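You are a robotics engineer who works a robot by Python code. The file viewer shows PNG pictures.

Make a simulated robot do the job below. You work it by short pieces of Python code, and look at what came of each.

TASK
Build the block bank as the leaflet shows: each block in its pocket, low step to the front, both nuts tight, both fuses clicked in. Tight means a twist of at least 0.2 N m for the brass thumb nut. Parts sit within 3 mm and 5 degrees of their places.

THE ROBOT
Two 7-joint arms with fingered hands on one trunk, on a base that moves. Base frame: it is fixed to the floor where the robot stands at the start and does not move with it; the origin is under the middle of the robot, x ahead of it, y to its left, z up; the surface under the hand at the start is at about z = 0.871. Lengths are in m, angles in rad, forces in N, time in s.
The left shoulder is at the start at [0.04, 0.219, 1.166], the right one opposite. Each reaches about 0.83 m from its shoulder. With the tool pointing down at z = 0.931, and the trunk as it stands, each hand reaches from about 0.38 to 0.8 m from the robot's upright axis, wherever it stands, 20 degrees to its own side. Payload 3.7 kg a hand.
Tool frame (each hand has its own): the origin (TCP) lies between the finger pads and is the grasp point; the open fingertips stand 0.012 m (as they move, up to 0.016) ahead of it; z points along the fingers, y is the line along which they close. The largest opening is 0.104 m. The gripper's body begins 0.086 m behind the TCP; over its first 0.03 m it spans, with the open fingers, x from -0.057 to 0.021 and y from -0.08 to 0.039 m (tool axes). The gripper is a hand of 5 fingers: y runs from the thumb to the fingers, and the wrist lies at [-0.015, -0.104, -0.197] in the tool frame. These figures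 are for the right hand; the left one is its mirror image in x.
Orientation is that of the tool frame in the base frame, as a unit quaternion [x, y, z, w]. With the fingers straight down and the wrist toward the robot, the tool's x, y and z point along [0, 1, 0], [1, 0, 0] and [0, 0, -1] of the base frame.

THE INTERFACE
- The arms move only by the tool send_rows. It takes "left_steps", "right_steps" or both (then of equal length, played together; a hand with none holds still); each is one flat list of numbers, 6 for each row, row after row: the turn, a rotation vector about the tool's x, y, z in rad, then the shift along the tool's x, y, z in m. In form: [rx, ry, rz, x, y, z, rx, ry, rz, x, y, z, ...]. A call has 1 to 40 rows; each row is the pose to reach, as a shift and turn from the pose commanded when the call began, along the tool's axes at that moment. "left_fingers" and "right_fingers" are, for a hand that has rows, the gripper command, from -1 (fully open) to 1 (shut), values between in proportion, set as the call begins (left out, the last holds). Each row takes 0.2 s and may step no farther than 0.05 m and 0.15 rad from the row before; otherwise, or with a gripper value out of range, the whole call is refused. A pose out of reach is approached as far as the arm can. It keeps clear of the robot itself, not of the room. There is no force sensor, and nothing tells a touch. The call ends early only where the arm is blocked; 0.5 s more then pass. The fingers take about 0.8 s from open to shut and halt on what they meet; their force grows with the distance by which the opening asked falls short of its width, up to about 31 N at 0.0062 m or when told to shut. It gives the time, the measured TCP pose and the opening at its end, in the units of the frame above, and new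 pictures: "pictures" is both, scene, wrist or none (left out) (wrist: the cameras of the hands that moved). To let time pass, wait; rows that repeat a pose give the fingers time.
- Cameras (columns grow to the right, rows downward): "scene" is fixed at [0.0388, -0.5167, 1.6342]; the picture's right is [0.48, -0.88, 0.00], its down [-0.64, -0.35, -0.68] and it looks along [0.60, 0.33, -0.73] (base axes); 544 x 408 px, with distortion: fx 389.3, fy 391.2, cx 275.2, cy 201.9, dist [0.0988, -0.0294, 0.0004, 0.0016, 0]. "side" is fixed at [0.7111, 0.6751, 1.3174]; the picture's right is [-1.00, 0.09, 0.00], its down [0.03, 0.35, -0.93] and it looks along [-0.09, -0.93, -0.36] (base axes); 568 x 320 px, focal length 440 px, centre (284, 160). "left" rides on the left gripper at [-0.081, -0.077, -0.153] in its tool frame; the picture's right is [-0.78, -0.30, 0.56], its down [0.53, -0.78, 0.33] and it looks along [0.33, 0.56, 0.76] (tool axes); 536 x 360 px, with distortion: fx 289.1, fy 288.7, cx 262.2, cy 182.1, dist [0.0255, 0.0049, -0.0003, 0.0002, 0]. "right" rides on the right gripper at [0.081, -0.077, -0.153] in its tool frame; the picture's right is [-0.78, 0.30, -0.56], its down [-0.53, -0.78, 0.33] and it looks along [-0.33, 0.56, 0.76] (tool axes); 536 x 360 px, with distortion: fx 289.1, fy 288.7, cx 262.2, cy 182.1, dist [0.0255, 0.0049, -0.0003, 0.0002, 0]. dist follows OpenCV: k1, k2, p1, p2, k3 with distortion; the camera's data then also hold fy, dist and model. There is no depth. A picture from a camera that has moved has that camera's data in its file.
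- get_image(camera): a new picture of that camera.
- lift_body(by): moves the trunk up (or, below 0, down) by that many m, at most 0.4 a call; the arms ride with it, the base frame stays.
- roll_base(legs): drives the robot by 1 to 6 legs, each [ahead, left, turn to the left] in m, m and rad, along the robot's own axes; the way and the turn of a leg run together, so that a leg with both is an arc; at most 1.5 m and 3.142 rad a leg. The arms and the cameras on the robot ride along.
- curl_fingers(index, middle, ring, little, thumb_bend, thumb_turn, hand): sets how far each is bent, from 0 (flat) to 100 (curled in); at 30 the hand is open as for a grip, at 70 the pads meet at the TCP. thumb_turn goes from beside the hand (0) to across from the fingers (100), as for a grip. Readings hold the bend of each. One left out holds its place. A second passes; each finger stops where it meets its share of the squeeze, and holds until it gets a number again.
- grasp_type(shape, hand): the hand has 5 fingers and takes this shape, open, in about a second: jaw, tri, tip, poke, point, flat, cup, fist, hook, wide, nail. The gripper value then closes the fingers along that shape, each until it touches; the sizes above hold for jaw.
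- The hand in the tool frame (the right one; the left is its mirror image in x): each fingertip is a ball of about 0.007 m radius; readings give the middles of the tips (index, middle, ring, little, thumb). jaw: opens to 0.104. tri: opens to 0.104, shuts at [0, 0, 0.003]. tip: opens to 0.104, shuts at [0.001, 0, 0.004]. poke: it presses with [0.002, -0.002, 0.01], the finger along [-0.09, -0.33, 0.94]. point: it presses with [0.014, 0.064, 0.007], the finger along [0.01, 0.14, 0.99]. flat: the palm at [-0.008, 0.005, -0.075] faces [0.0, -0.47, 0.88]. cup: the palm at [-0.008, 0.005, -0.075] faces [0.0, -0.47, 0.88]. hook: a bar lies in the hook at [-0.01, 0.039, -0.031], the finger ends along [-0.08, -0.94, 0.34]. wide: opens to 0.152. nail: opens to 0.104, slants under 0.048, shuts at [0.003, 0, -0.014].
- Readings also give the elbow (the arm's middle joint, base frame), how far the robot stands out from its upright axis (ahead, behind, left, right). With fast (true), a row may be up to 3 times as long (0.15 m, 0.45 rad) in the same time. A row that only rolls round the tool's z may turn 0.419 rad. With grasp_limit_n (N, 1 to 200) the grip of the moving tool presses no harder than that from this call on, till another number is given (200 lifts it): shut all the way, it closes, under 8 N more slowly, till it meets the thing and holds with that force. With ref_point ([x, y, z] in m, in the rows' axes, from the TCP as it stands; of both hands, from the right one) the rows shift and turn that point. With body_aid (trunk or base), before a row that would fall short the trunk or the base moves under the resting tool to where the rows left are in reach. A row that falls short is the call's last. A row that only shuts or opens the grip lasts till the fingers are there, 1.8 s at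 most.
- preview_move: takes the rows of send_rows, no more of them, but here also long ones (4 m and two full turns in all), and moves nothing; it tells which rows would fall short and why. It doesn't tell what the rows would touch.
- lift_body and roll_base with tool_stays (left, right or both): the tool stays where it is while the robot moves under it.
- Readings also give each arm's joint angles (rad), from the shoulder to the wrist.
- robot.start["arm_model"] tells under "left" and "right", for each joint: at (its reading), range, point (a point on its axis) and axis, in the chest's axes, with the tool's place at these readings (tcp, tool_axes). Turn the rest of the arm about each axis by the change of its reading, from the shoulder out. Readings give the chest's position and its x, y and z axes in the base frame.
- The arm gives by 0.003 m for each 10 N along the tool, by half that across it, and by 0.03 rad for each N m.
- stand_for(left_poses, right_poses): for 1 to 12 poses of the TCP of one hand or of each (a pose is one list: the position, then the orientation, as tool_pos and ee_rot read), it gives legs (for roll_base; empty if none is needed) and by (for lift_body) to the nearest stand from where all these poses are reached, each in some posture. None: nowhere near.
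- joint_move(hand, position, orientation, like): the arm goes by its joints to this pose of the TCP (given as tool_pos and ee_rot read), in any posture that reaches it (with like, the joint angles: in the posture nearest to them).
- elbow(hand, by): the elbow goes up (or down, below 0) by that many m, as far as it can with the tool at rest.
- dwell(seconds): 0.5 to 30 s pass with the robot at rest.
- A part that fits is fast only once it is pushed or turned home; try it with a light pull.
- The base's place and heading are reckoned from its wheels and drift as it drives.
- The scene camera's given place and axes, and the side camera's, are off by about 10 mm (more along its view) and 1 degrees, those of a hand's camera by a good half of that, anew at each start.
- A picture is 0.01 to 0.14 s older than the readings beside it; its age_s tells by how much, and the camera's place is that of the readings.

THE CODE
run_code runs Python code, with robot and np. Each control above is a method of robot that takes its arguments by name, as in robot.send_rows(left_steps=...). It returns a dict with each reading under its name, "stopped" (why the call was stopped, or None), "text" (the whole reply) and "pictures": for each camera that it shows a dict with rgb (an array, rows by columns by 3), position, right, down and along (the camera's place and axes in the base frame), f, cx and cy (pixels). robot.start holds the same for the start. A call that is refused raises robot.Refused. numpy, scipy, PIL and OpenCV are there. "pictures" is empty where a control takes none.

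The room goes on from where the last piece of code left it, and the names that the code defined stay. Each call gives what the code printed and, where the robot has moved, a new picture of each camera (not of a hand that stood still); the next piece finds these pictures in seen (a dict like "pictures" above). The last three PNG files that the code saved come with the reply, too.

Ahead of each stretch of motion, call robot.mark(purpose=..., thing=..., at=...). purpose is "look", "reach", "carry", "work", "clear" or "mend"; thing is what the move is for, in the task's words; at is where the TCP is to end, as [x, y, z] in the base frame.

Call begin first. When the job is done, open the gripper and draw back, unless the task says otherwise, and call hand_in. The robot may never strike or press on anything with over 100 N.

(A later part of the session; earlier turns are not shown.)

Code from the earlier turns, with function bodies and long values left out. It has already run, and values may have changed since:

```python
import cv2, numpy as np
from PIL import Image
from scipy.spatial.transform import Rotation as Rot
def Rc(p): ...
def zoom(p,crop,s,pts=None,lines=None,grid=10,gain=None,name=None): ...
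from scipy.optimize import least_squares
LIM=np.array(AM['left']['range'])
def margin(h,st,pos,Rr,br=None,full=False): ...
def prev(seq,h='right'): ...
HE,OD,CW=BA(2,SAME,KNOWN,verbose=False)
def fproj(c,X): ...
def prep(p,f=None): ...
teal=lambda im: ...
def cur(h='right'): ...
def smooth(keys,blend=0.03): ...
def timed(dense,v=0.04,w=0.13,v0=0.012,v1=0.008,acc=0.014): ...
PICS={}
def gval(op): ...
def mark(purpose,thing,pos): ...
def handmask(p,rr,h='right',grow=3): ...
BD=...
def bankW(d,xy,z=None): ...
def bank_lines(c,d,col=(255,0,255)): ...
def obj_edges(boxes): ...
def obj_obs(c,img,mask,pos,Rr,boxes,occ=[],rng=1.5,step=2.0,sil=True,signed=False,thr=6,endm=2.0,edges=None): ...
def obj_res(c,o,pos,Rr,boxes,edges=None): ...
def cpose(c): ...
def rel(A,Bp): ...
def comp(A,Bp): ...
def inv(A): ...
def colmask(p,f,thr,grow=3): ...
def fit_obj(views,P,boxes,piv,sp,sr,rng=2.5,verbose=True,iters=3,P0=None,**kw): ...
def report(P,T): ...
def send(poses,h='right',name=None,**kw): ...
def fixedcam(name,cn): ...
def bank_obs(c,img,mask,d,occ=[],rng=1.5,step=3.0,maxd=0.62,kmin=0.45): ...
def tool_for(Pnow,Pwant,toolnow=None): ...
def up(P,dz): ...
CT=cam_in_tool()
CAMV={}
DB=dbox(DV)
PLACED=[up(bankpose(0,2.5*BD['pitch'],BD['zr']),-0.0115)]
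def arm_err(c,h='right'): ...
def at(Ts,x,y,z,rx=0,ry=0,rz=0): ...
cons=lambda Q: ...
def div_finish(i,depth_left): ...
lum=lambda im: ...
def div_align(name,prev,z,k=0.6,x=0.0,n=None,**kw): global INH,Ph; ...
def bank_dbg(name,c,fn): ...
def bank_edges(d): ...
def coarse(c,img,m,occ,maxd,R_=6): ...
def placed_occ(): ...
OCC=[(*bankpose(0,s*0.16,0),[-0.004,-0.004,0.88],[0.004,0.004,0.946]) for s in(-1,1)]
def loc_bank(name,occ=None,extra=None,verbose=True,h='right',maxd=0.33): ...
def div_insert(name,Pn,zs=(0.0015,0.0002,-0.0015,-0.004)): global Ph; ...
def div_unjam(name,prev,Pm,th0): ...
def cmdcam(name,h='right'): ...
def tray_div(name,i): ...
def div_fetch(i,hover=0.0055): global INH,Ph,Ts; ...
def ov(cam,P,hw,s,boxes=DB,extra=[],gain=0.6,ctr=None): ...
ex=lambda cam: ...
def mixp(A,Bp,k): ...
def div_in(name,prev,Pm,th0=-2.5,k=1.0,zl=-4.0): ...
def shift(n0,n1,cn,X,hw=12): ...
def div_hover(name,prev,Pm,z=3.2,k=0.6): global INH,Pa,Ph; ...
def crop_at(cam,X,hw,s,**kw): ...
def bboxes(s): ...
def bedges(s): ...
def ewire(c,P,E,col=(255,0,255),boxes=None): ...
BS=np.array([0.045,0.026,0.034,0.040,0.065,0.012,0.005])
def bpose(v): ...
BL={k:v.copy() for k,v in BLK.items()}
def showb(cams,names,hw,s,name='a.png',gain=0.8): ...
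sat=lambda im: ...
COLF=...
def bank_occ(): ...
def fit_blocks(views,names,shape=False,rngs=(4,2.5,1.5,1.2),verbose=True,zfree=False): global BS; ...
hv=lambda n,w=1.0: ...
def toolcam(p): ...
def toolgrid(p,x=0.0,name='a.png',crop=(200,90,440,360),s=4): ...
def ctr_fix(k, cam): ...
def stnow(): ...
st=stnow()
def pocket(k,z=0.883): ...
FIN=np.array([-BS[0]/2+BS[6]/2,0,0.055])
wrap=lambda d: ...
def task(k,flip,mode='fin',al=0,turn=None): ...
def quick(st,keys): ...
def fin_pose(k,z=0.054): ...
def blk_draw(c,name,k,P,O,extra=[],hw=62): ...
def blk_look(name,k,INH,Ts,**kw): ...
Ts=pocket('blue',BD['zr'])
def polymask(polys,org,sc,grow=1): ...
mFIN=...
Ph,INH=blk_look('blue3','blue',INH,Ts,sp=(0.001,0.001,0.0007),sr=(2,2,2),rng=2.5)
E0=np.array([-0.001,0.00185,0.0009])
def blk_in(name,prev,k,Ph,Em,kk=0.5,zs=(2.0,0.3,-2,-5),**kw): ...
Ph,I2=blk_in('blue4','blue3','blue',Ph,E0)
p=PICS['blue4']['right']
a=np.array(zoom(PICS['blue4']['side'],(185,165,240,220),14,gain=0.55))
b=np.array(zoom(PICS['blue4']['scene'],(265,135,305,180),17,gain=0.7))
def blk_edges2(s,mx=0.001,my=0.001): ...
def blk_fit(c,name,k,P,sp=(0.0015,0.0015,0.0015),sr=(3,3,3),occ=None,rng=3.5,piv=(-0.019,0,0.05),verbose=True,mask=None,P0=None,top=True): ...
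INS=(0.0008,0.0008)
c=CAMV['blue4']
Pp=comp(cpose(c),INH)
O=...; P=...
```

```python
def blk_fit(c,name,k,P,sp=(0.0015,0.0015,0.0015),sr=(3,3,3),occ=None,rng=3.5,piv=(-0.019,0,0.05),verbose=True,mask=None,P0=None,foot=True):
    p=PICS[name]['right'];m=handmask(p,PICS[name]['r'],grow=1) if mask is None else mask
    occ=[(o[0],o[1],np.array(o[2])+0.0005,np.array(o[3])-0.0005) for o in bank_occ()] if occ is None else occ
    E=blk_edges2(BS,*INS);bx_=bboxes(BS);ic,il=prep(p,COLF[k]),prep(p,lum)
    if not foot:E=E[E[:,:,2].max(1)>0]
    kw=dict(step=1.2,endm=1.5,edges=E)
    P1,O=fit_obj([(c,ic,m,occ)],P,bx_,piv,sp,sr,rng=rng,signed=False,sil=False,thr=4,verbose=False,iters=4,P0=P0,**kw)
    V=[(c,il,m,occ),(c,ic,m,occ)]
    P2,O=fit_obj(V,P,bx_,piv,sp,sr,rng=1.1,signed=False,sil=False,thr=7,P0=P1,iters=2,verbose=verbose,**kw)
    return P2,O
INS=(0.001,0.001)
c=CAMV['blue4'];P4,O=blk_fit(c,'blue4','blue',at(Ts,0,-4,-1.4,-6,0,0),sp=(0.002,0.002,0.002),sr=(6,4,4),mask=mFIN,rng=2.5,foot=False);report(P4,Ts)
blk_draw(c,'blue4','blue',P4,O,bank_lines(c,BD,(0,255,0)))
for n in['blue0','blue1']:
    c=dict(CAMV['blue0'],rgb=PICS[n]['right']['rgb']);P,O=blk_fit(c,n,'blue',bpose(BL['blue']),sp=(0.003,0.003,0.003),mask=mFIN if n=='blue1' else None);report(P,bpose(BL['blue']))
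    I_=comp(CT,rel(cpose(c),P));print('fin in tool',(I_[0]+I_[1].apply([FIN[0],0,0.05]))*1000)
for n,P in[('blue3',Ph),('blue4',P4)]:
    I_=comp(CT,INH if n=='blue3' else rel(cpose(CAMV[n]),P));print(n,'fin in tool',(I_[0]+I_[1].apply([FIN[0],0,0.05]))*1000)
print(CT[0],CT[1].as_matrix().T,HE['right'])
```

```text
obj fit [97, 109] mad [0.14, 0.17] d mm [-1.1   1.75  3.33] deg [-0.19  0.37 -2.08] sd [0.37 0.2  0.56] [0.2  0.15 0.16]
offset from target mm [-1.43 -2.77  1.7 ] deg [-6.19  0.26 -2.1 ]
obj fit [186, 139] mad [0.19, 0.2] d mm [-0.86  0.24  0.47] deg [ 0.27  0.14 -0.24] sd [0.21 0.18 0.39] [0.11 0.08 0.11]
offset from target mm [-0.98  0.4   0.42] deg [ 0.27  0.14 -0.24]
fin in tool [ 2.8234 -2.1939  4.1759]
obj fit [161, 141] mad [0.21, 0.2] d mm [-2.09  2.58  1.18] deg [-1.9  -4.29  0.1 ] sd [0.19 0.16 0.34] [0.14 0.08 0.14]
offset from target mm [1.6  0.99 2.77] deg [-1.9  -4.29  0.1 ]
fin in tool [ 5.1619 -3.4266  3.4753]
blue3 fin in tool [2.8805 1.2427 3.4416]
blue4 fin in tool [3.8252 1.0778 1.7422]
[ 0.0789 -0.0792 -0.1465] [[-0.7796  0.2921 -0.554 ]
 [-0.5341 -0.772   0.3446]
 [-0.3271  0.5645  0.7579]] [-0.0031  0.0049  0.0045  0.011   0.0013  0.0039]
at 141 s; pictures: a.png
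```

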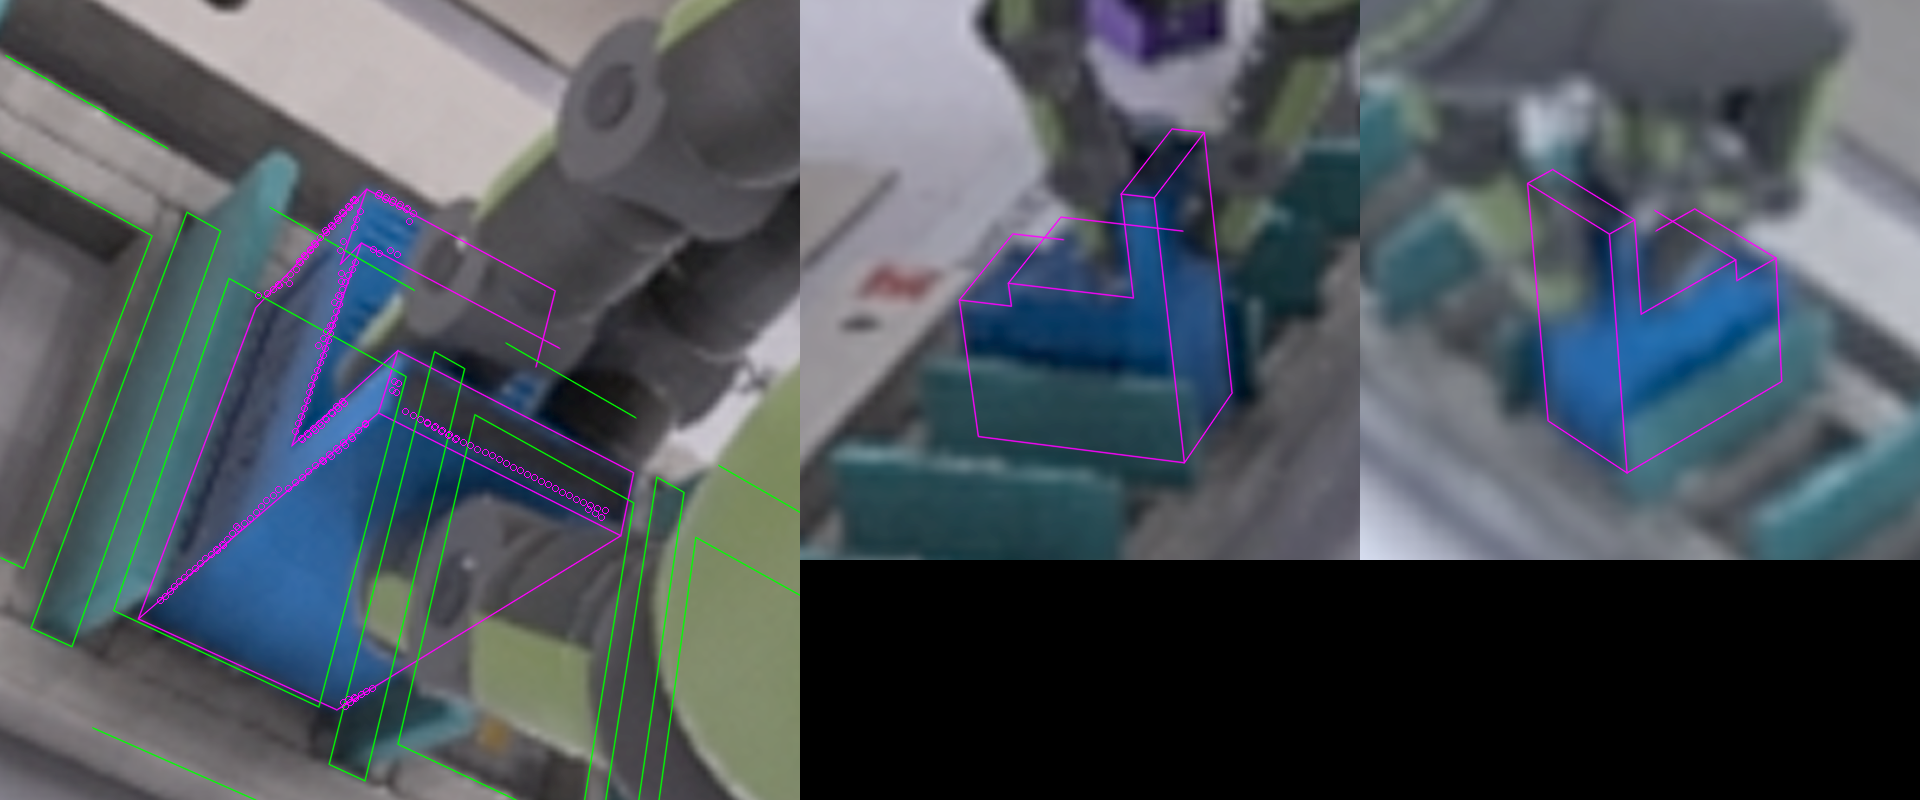

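```python
E_=bank_edges(BD);ETYPE=np.array([0,1,0,1]*9+[2,3,2,3]*6+[4]*18)   # long, short, slot long, slot end, outer
vn=['d1s','d2s','d3s','d4s','d5s','d6s','d6a','blue2','blue3']
VO={}
for n in vn:
    p=PICS[n]['right'];m=handmask(p,PICS[n]['r'])|colmask(p,teal,25)|colmask(p,COLF['blue'],40)
    VO[n]=bank_obs(CAMV[n],prep(p,lum),m,BD,[],rng=1.3,maxd=0.33,step=2.5)
def cadj(c,x):
    q=dict(c);M=Rot.from_rotvec(x[3:])*Rot.from_matrix(Rc(c));q['position']=c['position']+x[:3];q['right'],q['down'],q['along']=M.as_matrix().T;return q
def res2(c,o,d,dz):
    E=bank_edges(d);xy=E[o['ids'],0]+(E[o['ids'],1]-E[o['ids'],0])*o['ts'][:,None];X=bankW(d,xy);X[:,2]+=dz[ETYPE[o['ids']]]
    return ((fproj(c,X)-o['q'])*o['n']).sum(1)
bk=['pw','pl','sw','sl','ro']
def fB(x):
    d=dict(BD,**dict(zip(bk,x[:5])));dz=np.r_[0,x[5:9]];out=[x[5:9]/0.005]
    for i,n in enumerate(vn):
        v=x[9+6*i:15+6*i];out+=[res2(cadj(CAMV[n],v),VO[n],d,dz)/0.3,v[:3]/0.002,v[3:]/0.006]
    return np.concatenate(out)
x=np.r_[[BD[k] for k in bk],np.zeros(4+6*len(vn))];s=least_squares(fB,x,loss='cauchy',f_scale=1.5,x_scale=0.001);x=s.x
sd=np.sqrt(np.diag(np.linalg.inv(s.jac.T@s.jac)))
print(dict(zip(bk,np.round(x[:5]*1000,2))),'dz short,slot,slotend,outer',np.round(x[5:9]*1000,2),np.round(sd[:9]*1000,2))
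d=dict(BD,**dict(zip(bk,x[:5])));dz=np.r_[0,x[5:9]]
for i,n in enumerate(vn):
    v=x[9+6*i:15+6*i];e=res2(cadj(CAMV[n],v),VO[n],d,dz);print(n,np.round(v*1000,2),[(int((ETYPE[VO[n]['ids']]==t).sum()),round(float(np.median(np.abs(e[ETYPE[VO[n]['ids']]==t]))),2) if (ETYPE[VO[n]['ids']]==t).any() else 0) for t in range(5)])
c=CAMV['blue3'];zoom(c,(0,70,270,290),7,pts=VO['blue3']['q'],gain=0.7,grid=0,name='a.png')
```

```text
{'pw': np.float64(14.24), 'pl': np.float64(23.65), 'sw': np.float64(2.69), 'sl': np.float64(29.43), 'ro': np.float64(36.72)} dz short,slot,slotend,outer [2.11 0.05 2.09 1.94] [0.01 0.13 0.01 0.17 0.2  1.03 0.05 1.03 1.03]
d1s [-0.31  0.28  0.07 -1.86 -5.41 -0.55] [(95, 0.12), (76, 0.11), (85, 0.14), (7, 0.08), (63, 0.12)]
d2s [ 0.29  0.45  0.73 -3.41 -1.76 -0.92] [(87, 0.11), (81, 0.09), (70, 0.1), (5, 0.12), (60, 0.1)]
d3s [-0.01  0.28  0.31 -2.11 -3.7  -0.73] [(112, 0.1), (90, 0.07), (94, 0.1), (5, 0.04), (64, 0.08)]
d4s [ 0.42  0.43  0.82 -3.22 -1.02 -0.97] [(85, 0.11), (79, 0.07), (83, 0.11), (6, 0.16), (60, 0.12)]
d5s [ 0.19 -0.06  0.25 -0.48 -3.37 -0.21] [(67, 0.08), (78, 0.11), (84, 0.1), (5, 0.06), (59, 0.09)]
d6s [ 0.32  0.11  0.48 -1.55 -2.29 -0.57] [(69, 0.15), (72, 0.09), (21, 0.19), (2, 0.09), (52, 0.1)]
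d6a [ 0.07  0.22  0.25 -1.83 -3.74 -0.81] [(65, 0.16), (70, 0.08), (15, 0.07), (2, 0.17), (51, 0.12)]
blue2 [ 0.52 -0.29  0.17  0.79 -1.04  0.19] [(91, 0.23), (127, 0.09), (15, 0.25), (1, 0.18), (92, 0.08)]
blue3 [-0.14  0.05 -0.54 -0.14 -5.57 -0.11] [(79, 0.12), (139, 0.11), (18, 0.21), (4, 0.06), (117, 0.12)]
at 141 s; pictures: a.png
```

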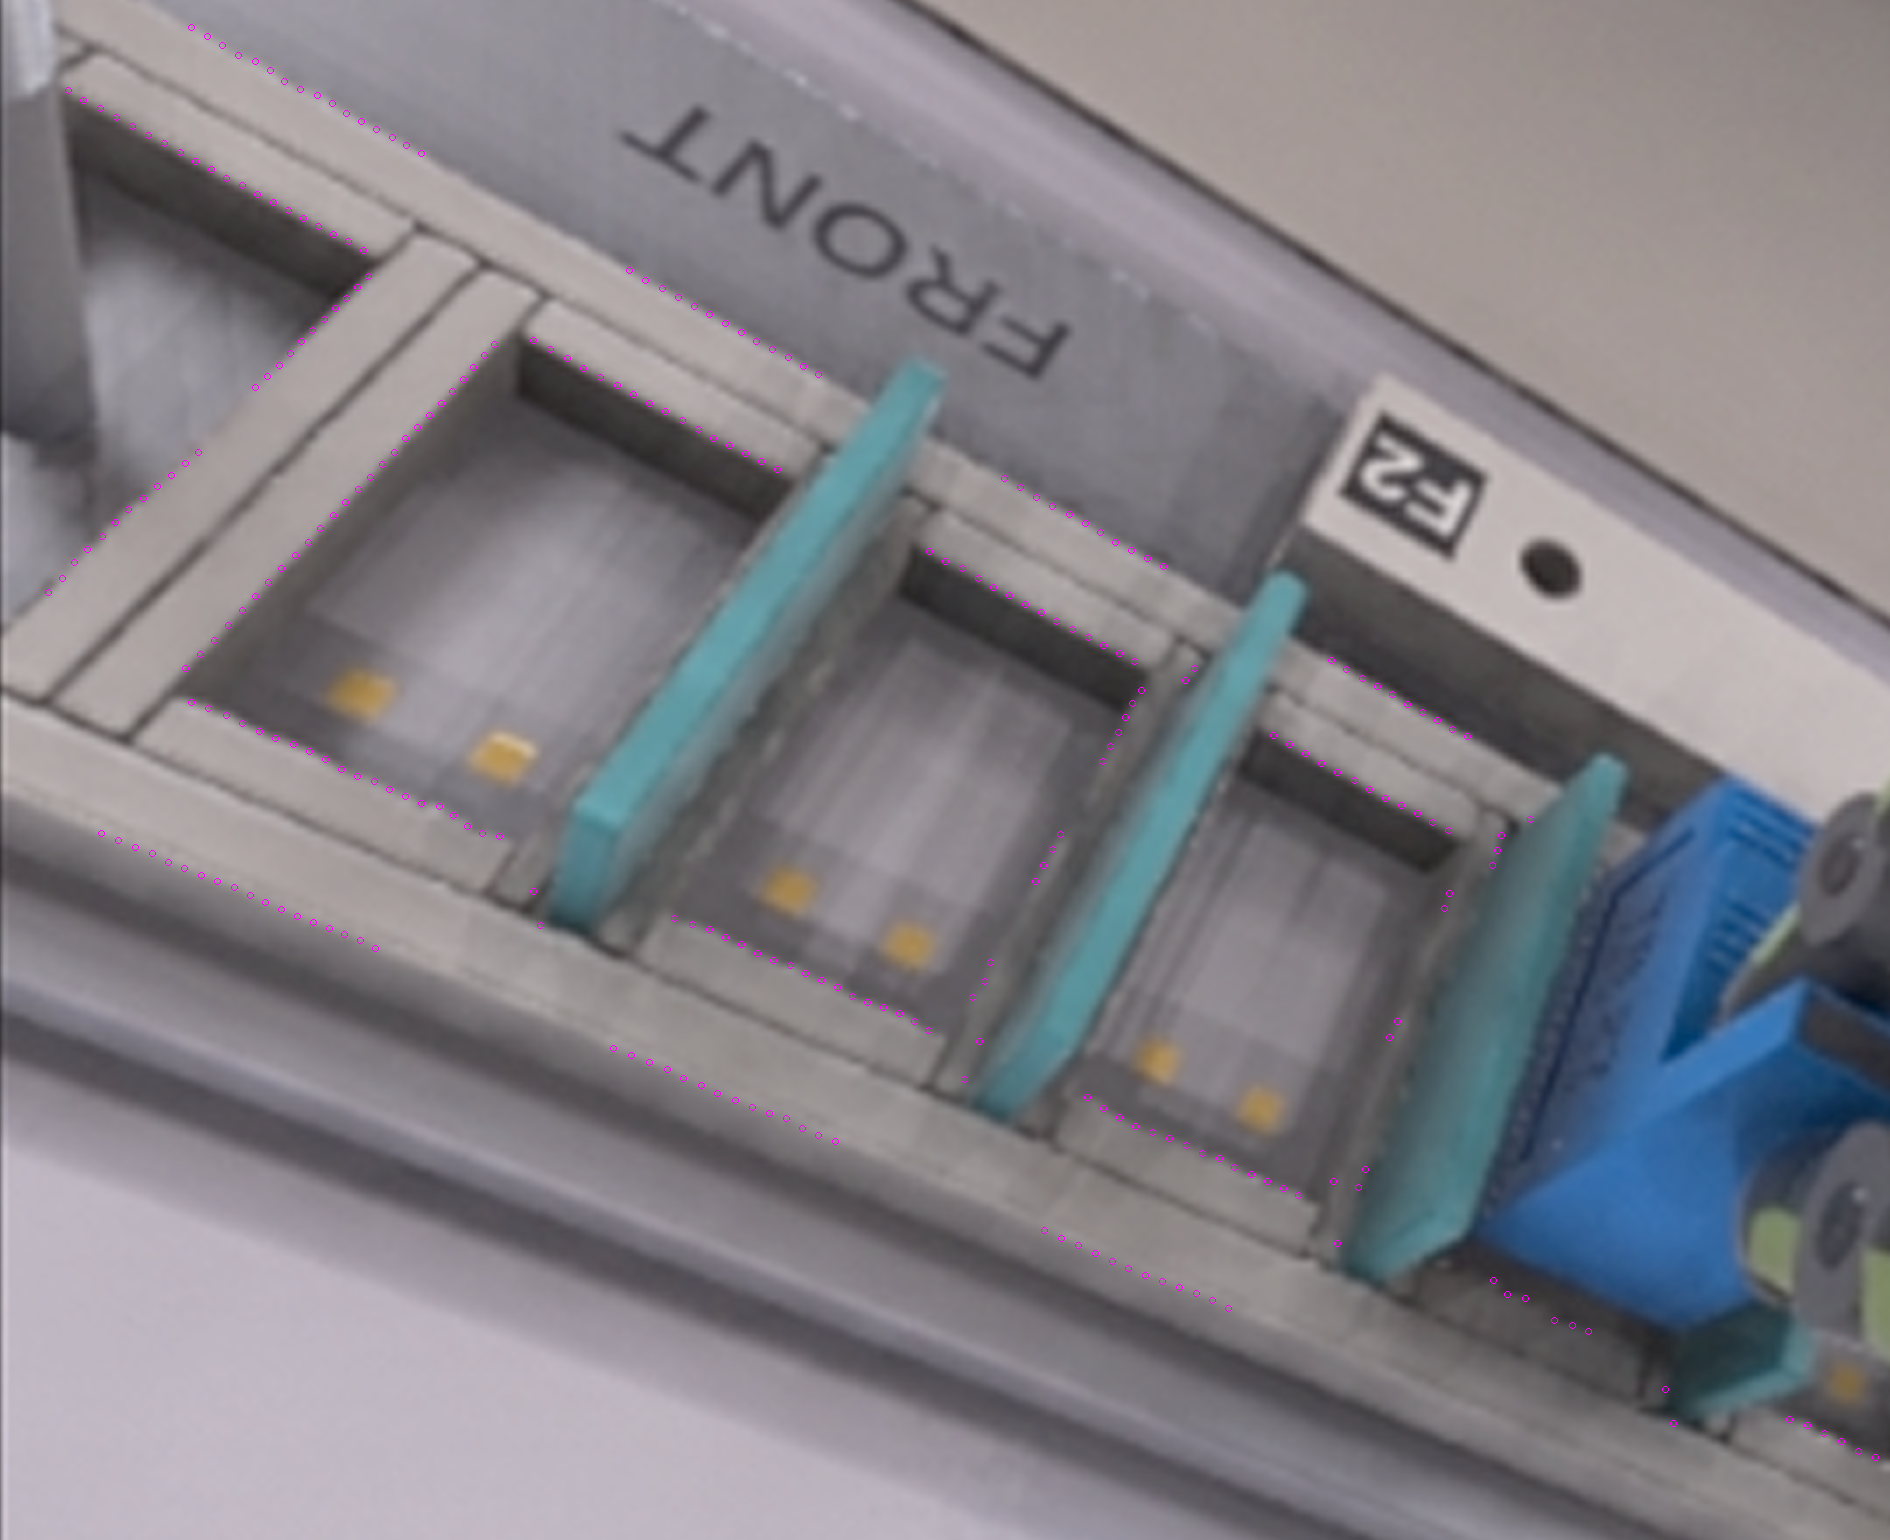

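```python
Pm=mixp(P4,at(Ts,0.0,-4.2,-1.3,-6.2,0.3,-2.1),0.75);INH=rel(cpose(CAMV['blue4']),Pm)
e=arm_err(CAMV['blue4']);Pn=(Pm[0]+E0-e,Pm[1])
mark('mend','blue block',cur()[0]+[0,0,0.008])
send([tool_for(Pn,w_) for w_ in[at(Ts,0,-3.2,1.0,-6,0,-2),at(Ts,0,-1.2,2.6,-4.5,0,-0.7),at(Ts,0,-0.5,2.8,-3.5,0,0)]],name='blue5')
Ph,INH=blk_look('blue5','blue',INH,Ts,sp=(0.0015,0.0015,0.001),sr=(3,2,2),rng=2.5,mask=mFIN)
I_=comp(CT,INH);print('fin in tool',(I_[0]+I_[1].apply([FIN[0],0,0.05]))*1000)
```

```text
t 142.0 rows 3 W [0.7661 0.1058 0.9505] err mm [-0.2  1.1  0.4] deg [-0.33 -0.08  0.04] gap 0.0037 q [2.108, 0.304, 1.932, 1.997, 2.231, 0.731, 1.539] chest 1.1649
bank fit 346 mad 0.15 corr mm/mrad [-1.39 -0.55  2.36  2.75 11.67  1.13]
obj fit [116, 134] mad [0.17, 0.18] d mm [-1.53  0.2   2.81] deg [ 3.62 -0.9  -0.  ] sd [0.3  0.16 0.49] [0.16 0.12 0.13]
offset from target mm [-1.82  2.51  5.38] deg [-0.24 -0.51  0.17]
arm err [-1.8   1.51  0.72] [[0.0078, 0.0073, 0.0038], [-0.0096, 0.0088, 0.0042]] [-0.0003, -0.0094, 0.0042]
fin in tool [3.3113 0.754  1.1659]
at 142 s; pictures: scene, right, side, a.png
```

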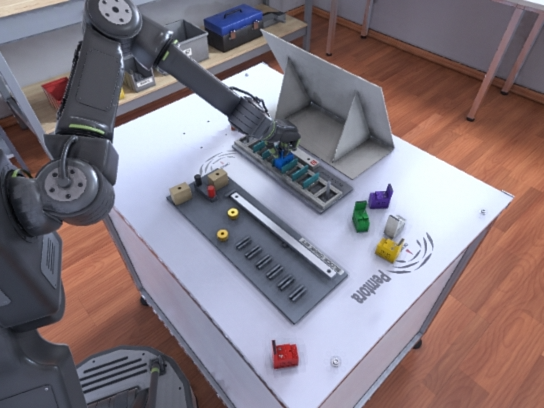

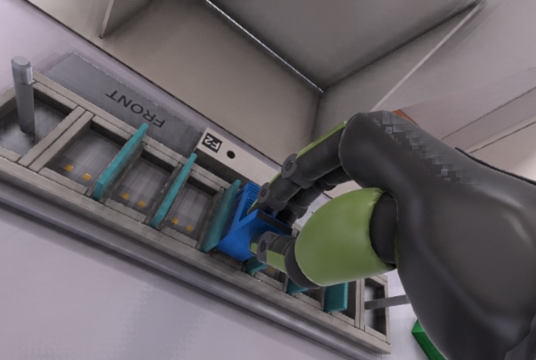

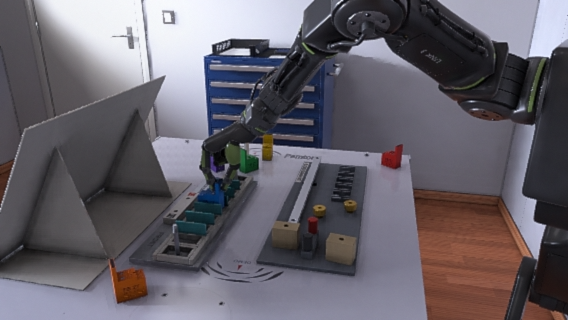

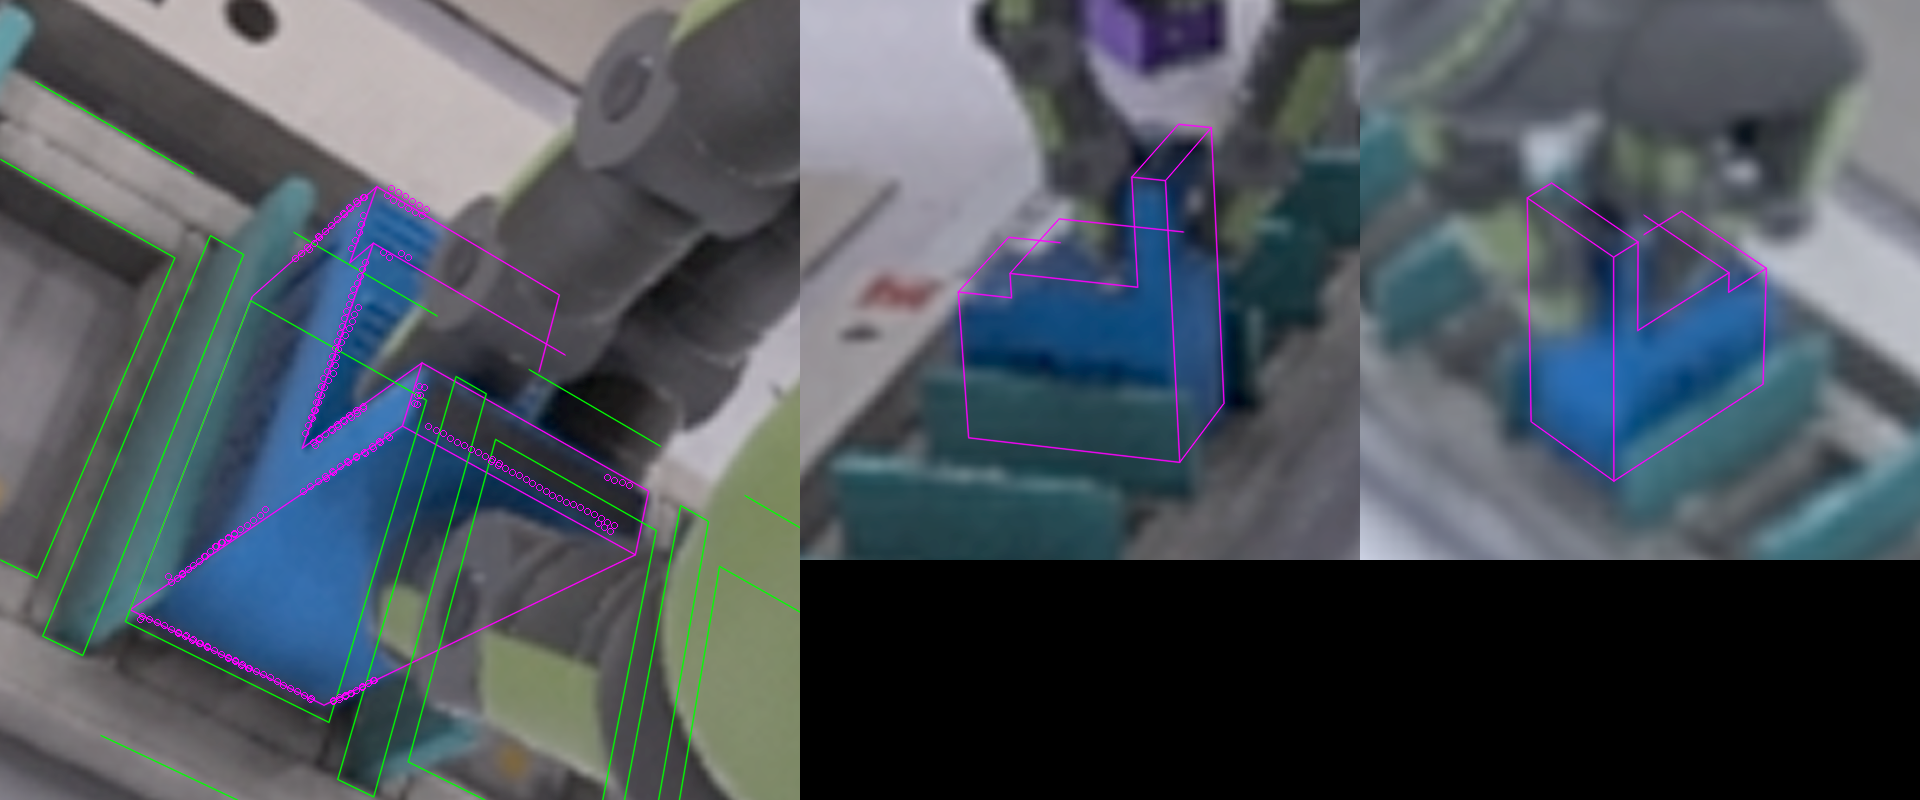

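```python
FP={}
for n in['blue2','blue3']:
    c=CAMV[n];FP[n],_=blk_fit(c,n,'blue',comp(cpose(c),(np.array(I2[0]),I2[1])) if 0 else comp(comp(cpose(c),inv(CT)),(np.array([0.00288,0.00124,0.0034]),Rot.identity()) ) if 0 else (at(Ts,-4.9,3.4,26.6,-1.7,4,2.1) if n=='blue2' else at(Ts,0.66,-1.4,4.6,0.9,0.9,0)),mask=mFIN,rng=1.5,verbose=False)
FP['blue4']=P4;FP['blue5']=Ph;FP['blue0']=bpose(BL['blue'])
def off2d(name,cn,k,P,boxes=None,edges=None,f=None,zmax=0.044,occ=None):
    cam=fixedcam(name,cn);boxes=bboxes(BS) if boxes is None else boxes;E=bedges(BS) if edges is None else edges;occ=bank_occ() if occ is None else occ
    T=comp(cpose(CAMV[name]),inv(CT)) if name in CAMV else None
    occ=occ+[(*T,[-0.018,0.002,-0.06],[0.018,0.03,0.012]),(*T,[-0.009,-0.03,-0.06],[0.009,-0.003,0.012])]
    img=prep(cam,COLF[k] if f is None else f);d=np.zeros(2)
    for it in range(3):
        cm=dict(cam,cx=cam['cx']+d[0],cy=cam['cy']+d[1])
        o=obj_obs(cm,img,None,*P,boxes,occ,rng=2 if it==0 else 1.2,step=0.8,signed=True,thr=4,endm=1.2,edges=E)
        e=obj_res(cm,o,*P,boxes,E);s=least_squares(lambda x:e+o['n']@x,np.zeros(2),loss='soft_l1',f_scale=0.3);d+=s.x
    return np.round(d,2),len(e),np.round(np.sqrt(np.diag(np.linalg.inv(o['n'].T@o['n']+1e-6*np.eye(2))))*0.4,2)
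for n in['blue2','blue3','blue4','blue5']:
    report(FP[n],Ts);print(n,'side',off2d(n,'side','blue',FP[n]),'scene',off2d(n,'scene','blue',FP[n]))
X=Ph[0]+[0,0,0.03];ray_=X-CAMV['blue5']['position'];ray_/=-ray_[2]*1000;print(ray_*1000)
for cn in('side','scene'):
    cam=fixedcam('blue5',cn);print(cn,'px per mm lower along the ray',fproj(cam,np.array([X+ray_]))-fproj(cam,np.array([X])))
    print([ (off2d('blue2',cn,None,Q,DB,obj_edges(DB),teal,occ=bank_occ()[:3]+[(*Q2,*DB[0]) for Q2 in PLACED if Q2 is not Q]+[(*FP['blue2'],*b_) for b_ in bboxes(BS)])[0]) for Q in PLACED])
```

```text
offset from target mm [-4.95  3.44 26.63] deg [-1.77  4.04  2.15]
blue2 side (array([0.23, 0.63]), 66, array([0.06, 0.08])) scene (array([0.39, 0.54]), 33, array([0.1 , 0.11]))
offset from target mm [ 0.68 -1.42  4.66] deg [ 0.81  0.76 -0.11]
blue3 side (array([0.04, 0.96]), 32, array([0.08, 0.2 ])) scene (array([0.28, 0.27]), 12, array([0.16, 0.23]))
offset from target mm [-1.43 -2.77  1.7 ] deg [-6.19  0.26 -2.1 ]
blue4 side (array([-0.03,  0.89]), 31, array([0.08, 0.2 ])) scene (array([0.4 , 0.08]), 14, array([0.15, 0.23]))
offset from target mm [-1.82  2.51  5.38] deg [-0.24 -0.51  0.17]
blue5 side (array([0.09, 1.07]), 31, array([0.08, 0.21])) scene (array([0.63, 0.72]), 14, array([0.15, 0.21]))
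[ 0.6543 -0.4196 -1.    ]
side px per mm lower along the ray [[-0.202  0.329]]
[array([0.04, 0.23]), array([ 0.3, -0.5]), array([0.59, 0.22]), array([ 1.39, 14.93]), array([ 0.23, -0.98]), array([-0.12, -0.8 ])]
scene px per mm lower along the ray [[0.2734 0.2477]]
[array([ 0.2 , -0.47]), array([-0.23, -0.29]), array([-0.  , -0.92]), array([0.06, 0.24]), array([ 0.08, -0.46]), array([ 0.22, -0.26])]
at 142 s; pictures: none, as the robot has not moved
```

```python
def alongray(P,c,mm):
    X=P[0]+P[1].apply([0,0,0.03]);d=X-c['position'];return (P[0]+d/-d[2]*mm/1000,P[1])
def corner_rows(sx=-1,sy=1,rx=5,ry=3,zl=-3.8,first=True):
    """low corner at (sx,sy)"""
    L=[(-0.8,3.0,1),(-0.8,0.8,1),(0.7,0.6,1),(0.95,-0.5,0.6),(0.85,-2.0,0.3),(0.4,zl,0.1)]
    return [at(Ts,sx*o,sy*o,z,-sy*rx*t,sx*ry*t) for o,z,t in L[0 if first else 1:]]
def blk_in(name,prev,k,Pm,Em,kk=0.5,rows=None,**kw):
    global INH
    e=arm_err(CAMV[prev]);Pn=(Pm[0]+kk*(Em-e),Pm[1]);INH=rel(cpose(CAMV[prev]),Pm)
    send([tool_for(Pn,w_) for w_ in(corner_rows() if rows is None else rows)],name=name)
    return blk_look(name,k,INH,Ts,sp=(0.001,0.001,0.0005),sr=(2,2,2),rng=2.5,foot=False,**kw)
Pm=alongray(Ph,CAMV['blue5'],2.1);report(Pm,Ts)
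mark('carry','blue block',cur()[0]-[0,0,0.014])
Pb,I2=blk_in('blue6','blue5','blue',Pm,E0,mask=mFIN)
```

```text
offset from target mm [-0.44  1.65  3.28] deg [-0.24 -0.51  0.17]
t 144.3 rows 6 W [0.7658 0.1027 0.9434] err mm [-0.3 -0.9  0.4] deg [0.03 0.21 0.07] gap 0.0037 q [2.093, 0.318, 1.943, 1.99, 2.243, 0.735, 1.534] chest 1.165
bank fit 345 mad 0.15 corr mm/mrad [-1.82  0.19  1.15  3.68 13.08  2.21]
obj fit [113, 107] mad [0.21, 0.38] d mm [-0.51  0.19  0.19] deg [1.68 0.34 0.35] sd [0.28 0.17 0.41] [0.22 0.18 0.16]
offset from target mm [-1.82  1.27 -3.85] deg [1.51 0.27 0.43]
arm err [-1.79  0.45  0.73] [[0.0076, 0.0072, 0.0034], [-0.0096, 0.0088, 0.0042]] [0.0001, -0.0094, 0.0026]
at 144 s; pictures: scene, right, side, a.png
```

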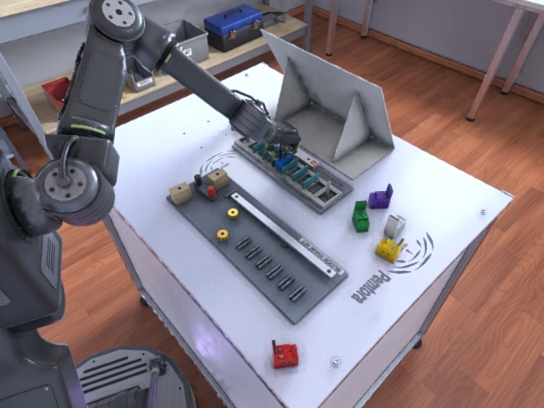

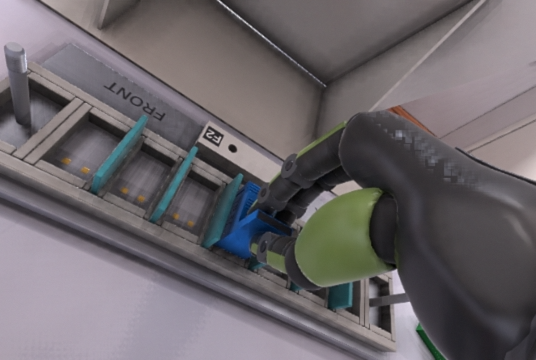

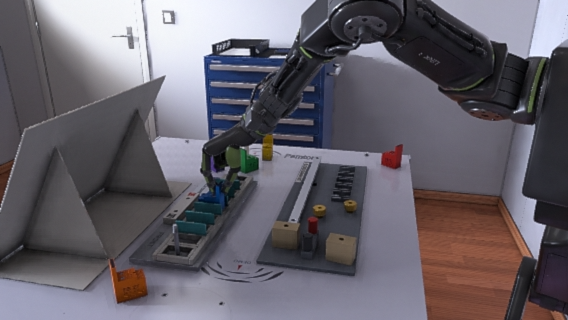

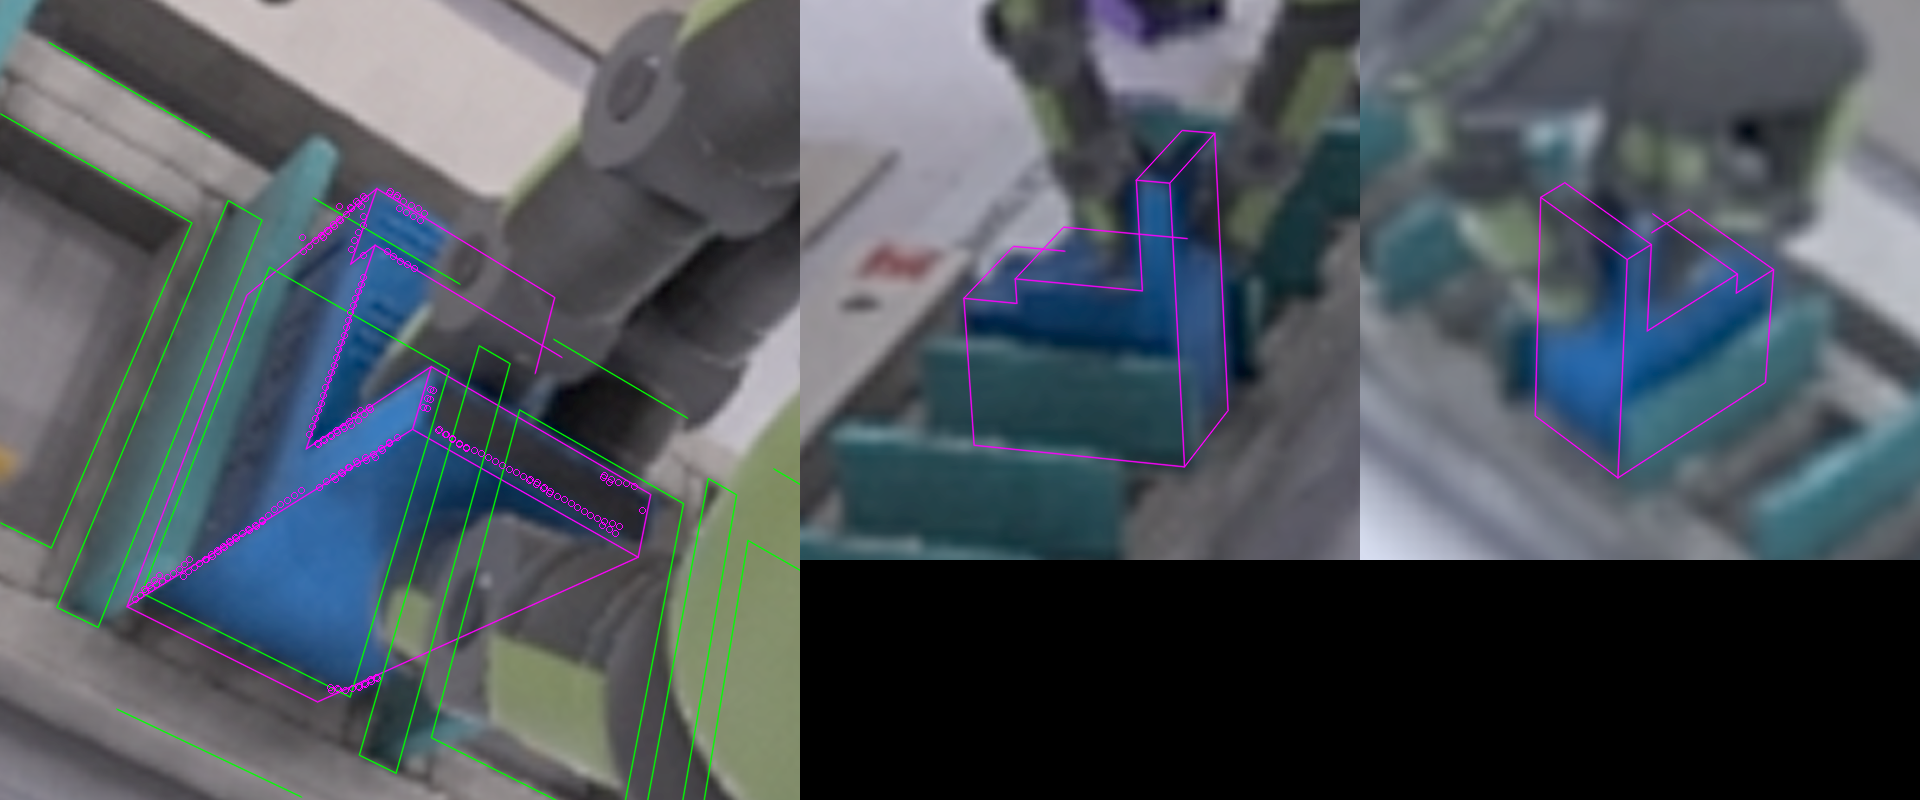

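```python
def blk_finish(k,Pb,dz,op=0.02,gain=0.6):
    d=rel(Ts,Pb)[0];p0,R0_=cur();sh=-gain*Ts[1].apply([d[0],d[1],0])
    send([(p0+sh*0.7+[0,0,-dz*0.6],R0_),(p0+sh+[0,0,-dz],R0_)],name=k+'d')
    p0,R0_=cur();mark('clear',k+' block',p0+[0,0,0.035])
    send([(p0,R0_)],fing=gval(op),name=k+'r')
    Q=pocket(k);BL[k]=np.array([9.,9.,0.]);OCC.extend([(*Q,lo-0.001,hi+0.001) for lo,hi in bboxes(BS)])
print(OCC)
blk_finish('blue',Pb,0.0075)
c=loc_bank('bluer',extra=colmask(PICS['bluer']['right'],COLF['blue'],30));CAMV['bluer']=c
P,O=blk_fit(c,'bluer','blue',pocket('blue'),sp=(0.001,0.001,0.002),sr=(0.5,0.5,2),foot=False,occ=bank_occ()[:9]);report(P,Ts);blk_draw(c,'bluer','blue',P,O)
G=fin_pose('red');p0,R0_=cur()
keys=[((p0[0],p0[1],0.98),R0_),(np.r_[G[0][:2],0.975],G[1]),G]
print(prev(timed(smooth([cur()]+keys,0.025))))
for zc in(1.165,1.23):
    m,q,E=margin('right',(*st[:3],zc),*G,1,True);print(zc,m,q,E)
print(LIM)
```

```text
[(array([ 0.7851, -0.0532,  0.    ]), Rotation.from_matrix(array([[ 0.9999,  0.0104,  0.    ],
                            [-0.0104,  0.9999, -0.    ],
                            [-0.    ,  0.    ,  1.    ]])), [-0.004, -0.004, 0.88], [0.004, 0.004, 0.946]), (array([0.7884, 0.2667, 0.    ]), Rotation.from_matrix(array([[ 0.9999,  0.0104,  0.    ],
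                            [-0.0104,  0.9999, -0.    ],
                            [-0.    ,  0.    ,  1.    ]])), [-0.004, -0.004, 0.88], [0.004, 0.004, 0.946])]
t 145.0 rows 2 W [0.7664 0.1033 0.938 ] err mm [-0.8  0.5  2.5] deg [0.05 0.05 0.07] gap 0.0037 q [2.073, 0.325, 1.955, 1.984, 2.264, 0.74, 1.525] chest 1.165
t 146.3 rows 1 W [0.7667 0.103  0.9368] err mm [-0.5  0.1  1.3] deg [0.03 0.21 0.07] gap 0.02 q [2.073, 0.326, 1.953, 1.986, 2.264, 0.742, 1.524] chest 1.165
bank fit 350 mad 0.16 corr mm/mrad [-1.74 -0.03  2.58  5.35 12.28  0.39]
obj fit [67, 73] mad [0.27, 0.3] d mm [-1.81  0.53  3.  ] deg [0.64 0.37 0.78] sd [0.52 0.32 0.76] [0.33 0.23 0.24]
offset from target mm [-2.14  1.35 -8.79] deg [0.64 0.37 0.78]
every row is in reach
right fingertips at the last pose, as now bent (base frame): [[0.31, -0.384, 0.921], [0.296, -0.395, 0.921], [0.268, -0.385, 0.983], [0.259, -0.391, 0.989], [0.281, -0.361, 0.922]]
1.165 0.2108477461368916 [1.1317 1.5089 2.1671 2.3024 2.2697 1.7689 1.1189] [ 0.0353 -0.5346 -0.011 ]
1.23 0.27339678695164427 [-0.4468  1.5598 -2.2761  2.2399  2.3967  1.6028  0.9714] [ 0.0175 -0.534  -0.0108]
[[-1.1519  2.9671]
 [-0.4014  2.5656]
 [-2.5656  2.5656]
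 [ 0.0349  2.5133]
 [-2.8623  2.8623]
 [-2.0071  2.0071]
 [-3.002   3.002 ]]
at 146 s; pictures: scene, right, side, a.png
```

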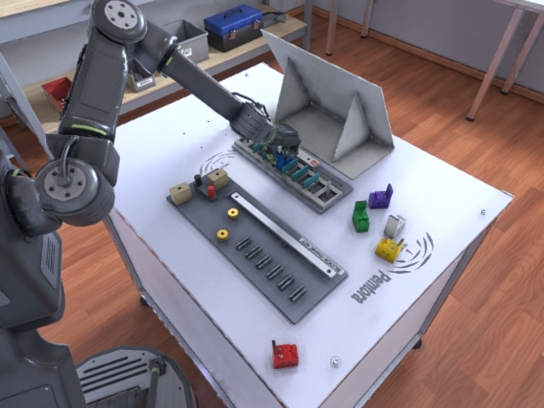

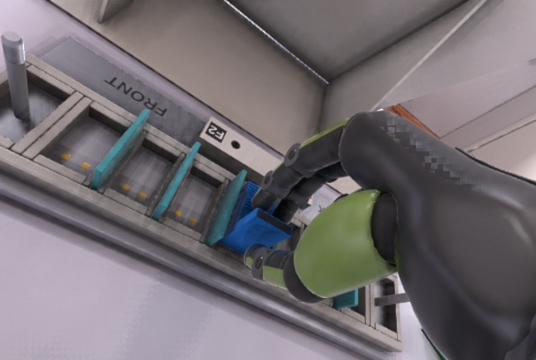

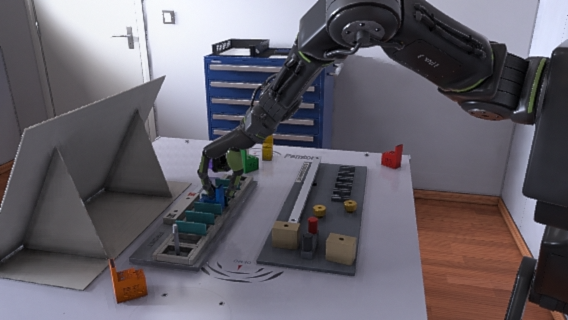

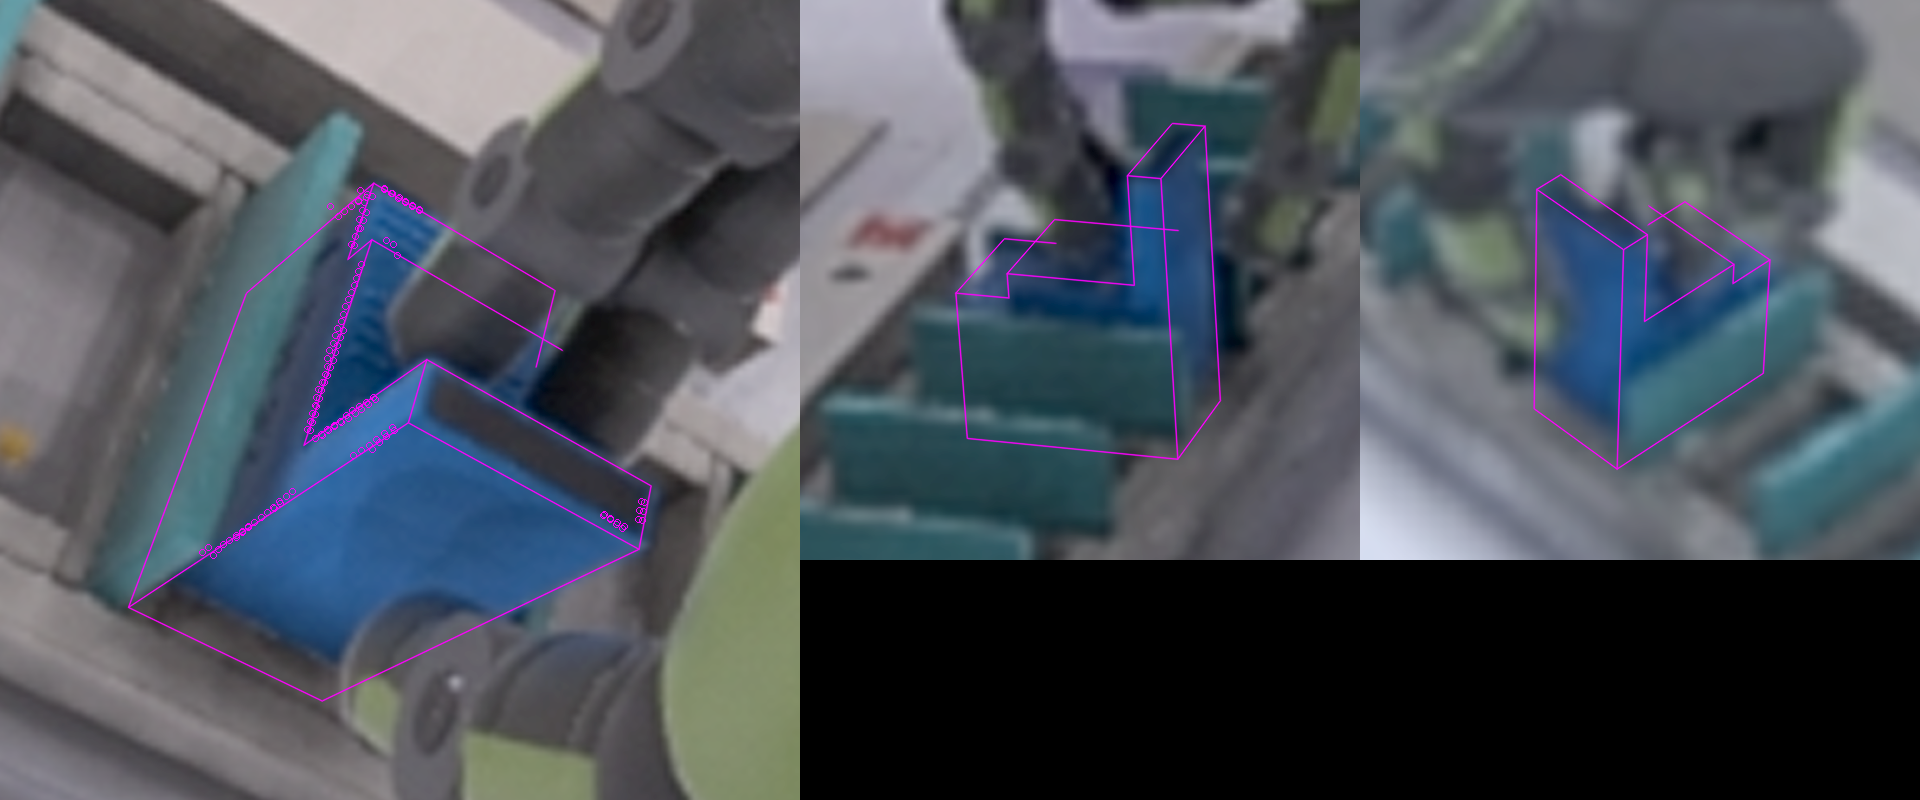

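```python
FP['bluer']=P
def fit_shape(names,k,fixLW=True):
    global BS,INS
    n=len(names);x=np.r_[BS,INS,np.zeros(6*n)];x[:2]=[0.045,0.026] if fixLW else x[:2];x0=x.copy()
    def po(x,i):
        v=x[9+6*i:15+6*i];return comp(FP[names[i]],(v[:3],Rot.from_rotvec(v[3:])))
    def Es(x,nm):
        E=blk_edges2(x[:7],*x[7:9]);return E[E[:,:,2].max(1)>0] if nm in('bluer','blue4') else E
    occ=[(o[0],o[1],np.array(o[2])+0.0005,np.array(o[3])-0.0005) for o in bank_occ()[:9]]
    IM=[prep(PICS[nm]['right'],lum) for nm in names];IC=[prep(PICS[nm]['right'],COLF[k]) for nm in names]
    for it in range(4):
        O=[]
        for i,nm in enumerate(names):
            m=mFIN if nm not in('blue0','bluer') else mOPEN
            for im,w in((IM[i],1),(IC[i],0.5)):O.append((i,obj_obs(CAMV[nm],im,m,*po(x,i),bboxes(x[:7]),occ,rng=1.2,step=1.2,sil=False,thr=7,endm=1.5,edges=Es(x,nm)),w))
        f=lambda x:np.concatenate([obj_res(CAMV[names[i]],o,*po(x,i),None,Es(x,names[i]))/0.3*w for i,o,w in O]+[(x[:9]-x0[:9])/np.r_[[1e-5 if fixLW else 0.001]*2,[0.002]*7],x[9:]/np.tile([0.004]*3+[0.05]*3,n)])
        s=least_squares(f,x,loss='cauchy',f_scale=1.0,x_scale=0.001);x=s.x
    print('shape',np.round(x[:9]*1000,2))
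    for i,nm in enumerate(names):
        I_=comp(CT,rel(cpose(CAMV[nm]),po(x,i)));print(nm,'fin in tool',np.round((I_[0]+I_[1].apply([FIN[0],0,0.05]))*1000,2),'mad',[round(float(np.median(np.abs(obj_res(CAMV[nm],o,*po(x,i),None,Es(x,nm))))),2) for j,o,w in O if j==i],end=' ');report(po(x,i),Ts if nm!='blue0' else FP['blue0'])
    return x,[po(x,i) for i in range(n)],O
c=CAMV['bluer'];u,v=fproj(c,np.array([P[0]+P[1].apply([0,0,0.03])]))[0].astype(int)
mOPEN=polymask([[(385,310),(465,215),(470,150),(600,20),(1400,-400),(1400,330),(700,400),(630,480),(520,415),(430,365),(395,355)],[(340,670),(400,595),(480,595),(520,630),(660,630),(700,500),(800,400),(1400,300),(1400,1100),(400,800)]],np.array([u-62,v-62]),800/124,grow=2)
xs,PP,O=fit_shape(['blue0','blue2','blue3','blue5','bluer'],'blue')
ims=[]
for i in(0,1,4):
    nm=['blue0','blue2','blue3','blue5','bluer'][i];ims.append(np.array(zoom(CAMV[nm],(200,172,300,272),6.4,gain=0.7,grid=0,lines=ewire(CAMV[nm],PP[i],blk_edges2(xs[:7],*xs[7:9]),boxes=bboxes(xs[:7])),pts=O[2*i][1]['q'])))
Image.fromarray(np.hstack(ims)).save('a.png')
```

```text
shape [45.   26.51 32.38 37.8  62.24 11.37  6.41  0.57  0.35]
blue0 fin in tool [ 3.36 -2.93  2.3 ] mad [0.09, 0.29] offset from target mm [-1.87  0.93  2.24] deg [ 0.36  0.32 -0.46]
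blue2 fin in tool [3.27 0.68 1.99] mad [0.1, 0.18] offset from target mm [-5.4   3.75 27.71] deg [-1.67  4.14  1.93]
blue3 fin in tool [3.26 0.68 2.04] mad [0.12, 0.17] offset from target mm [ 0.21 -1.24  5.7 ] deg [ 0.75  0.85 -0.12]
blue5 fin in tool [3.12 0.88 1.1 ] mad [0.11, 0.15] offset from target mm [-1.96  2.55  5.34] deg [ 0.03 -0.22  0.18]
bluer fin in tool [3.24 1.68 1.85] mad [0.12, 0.29] offset from target mm [-1.69  1.02 -8.95] deg [0.82 0.38 0.26]
at 146 s; pictures: a.png
```

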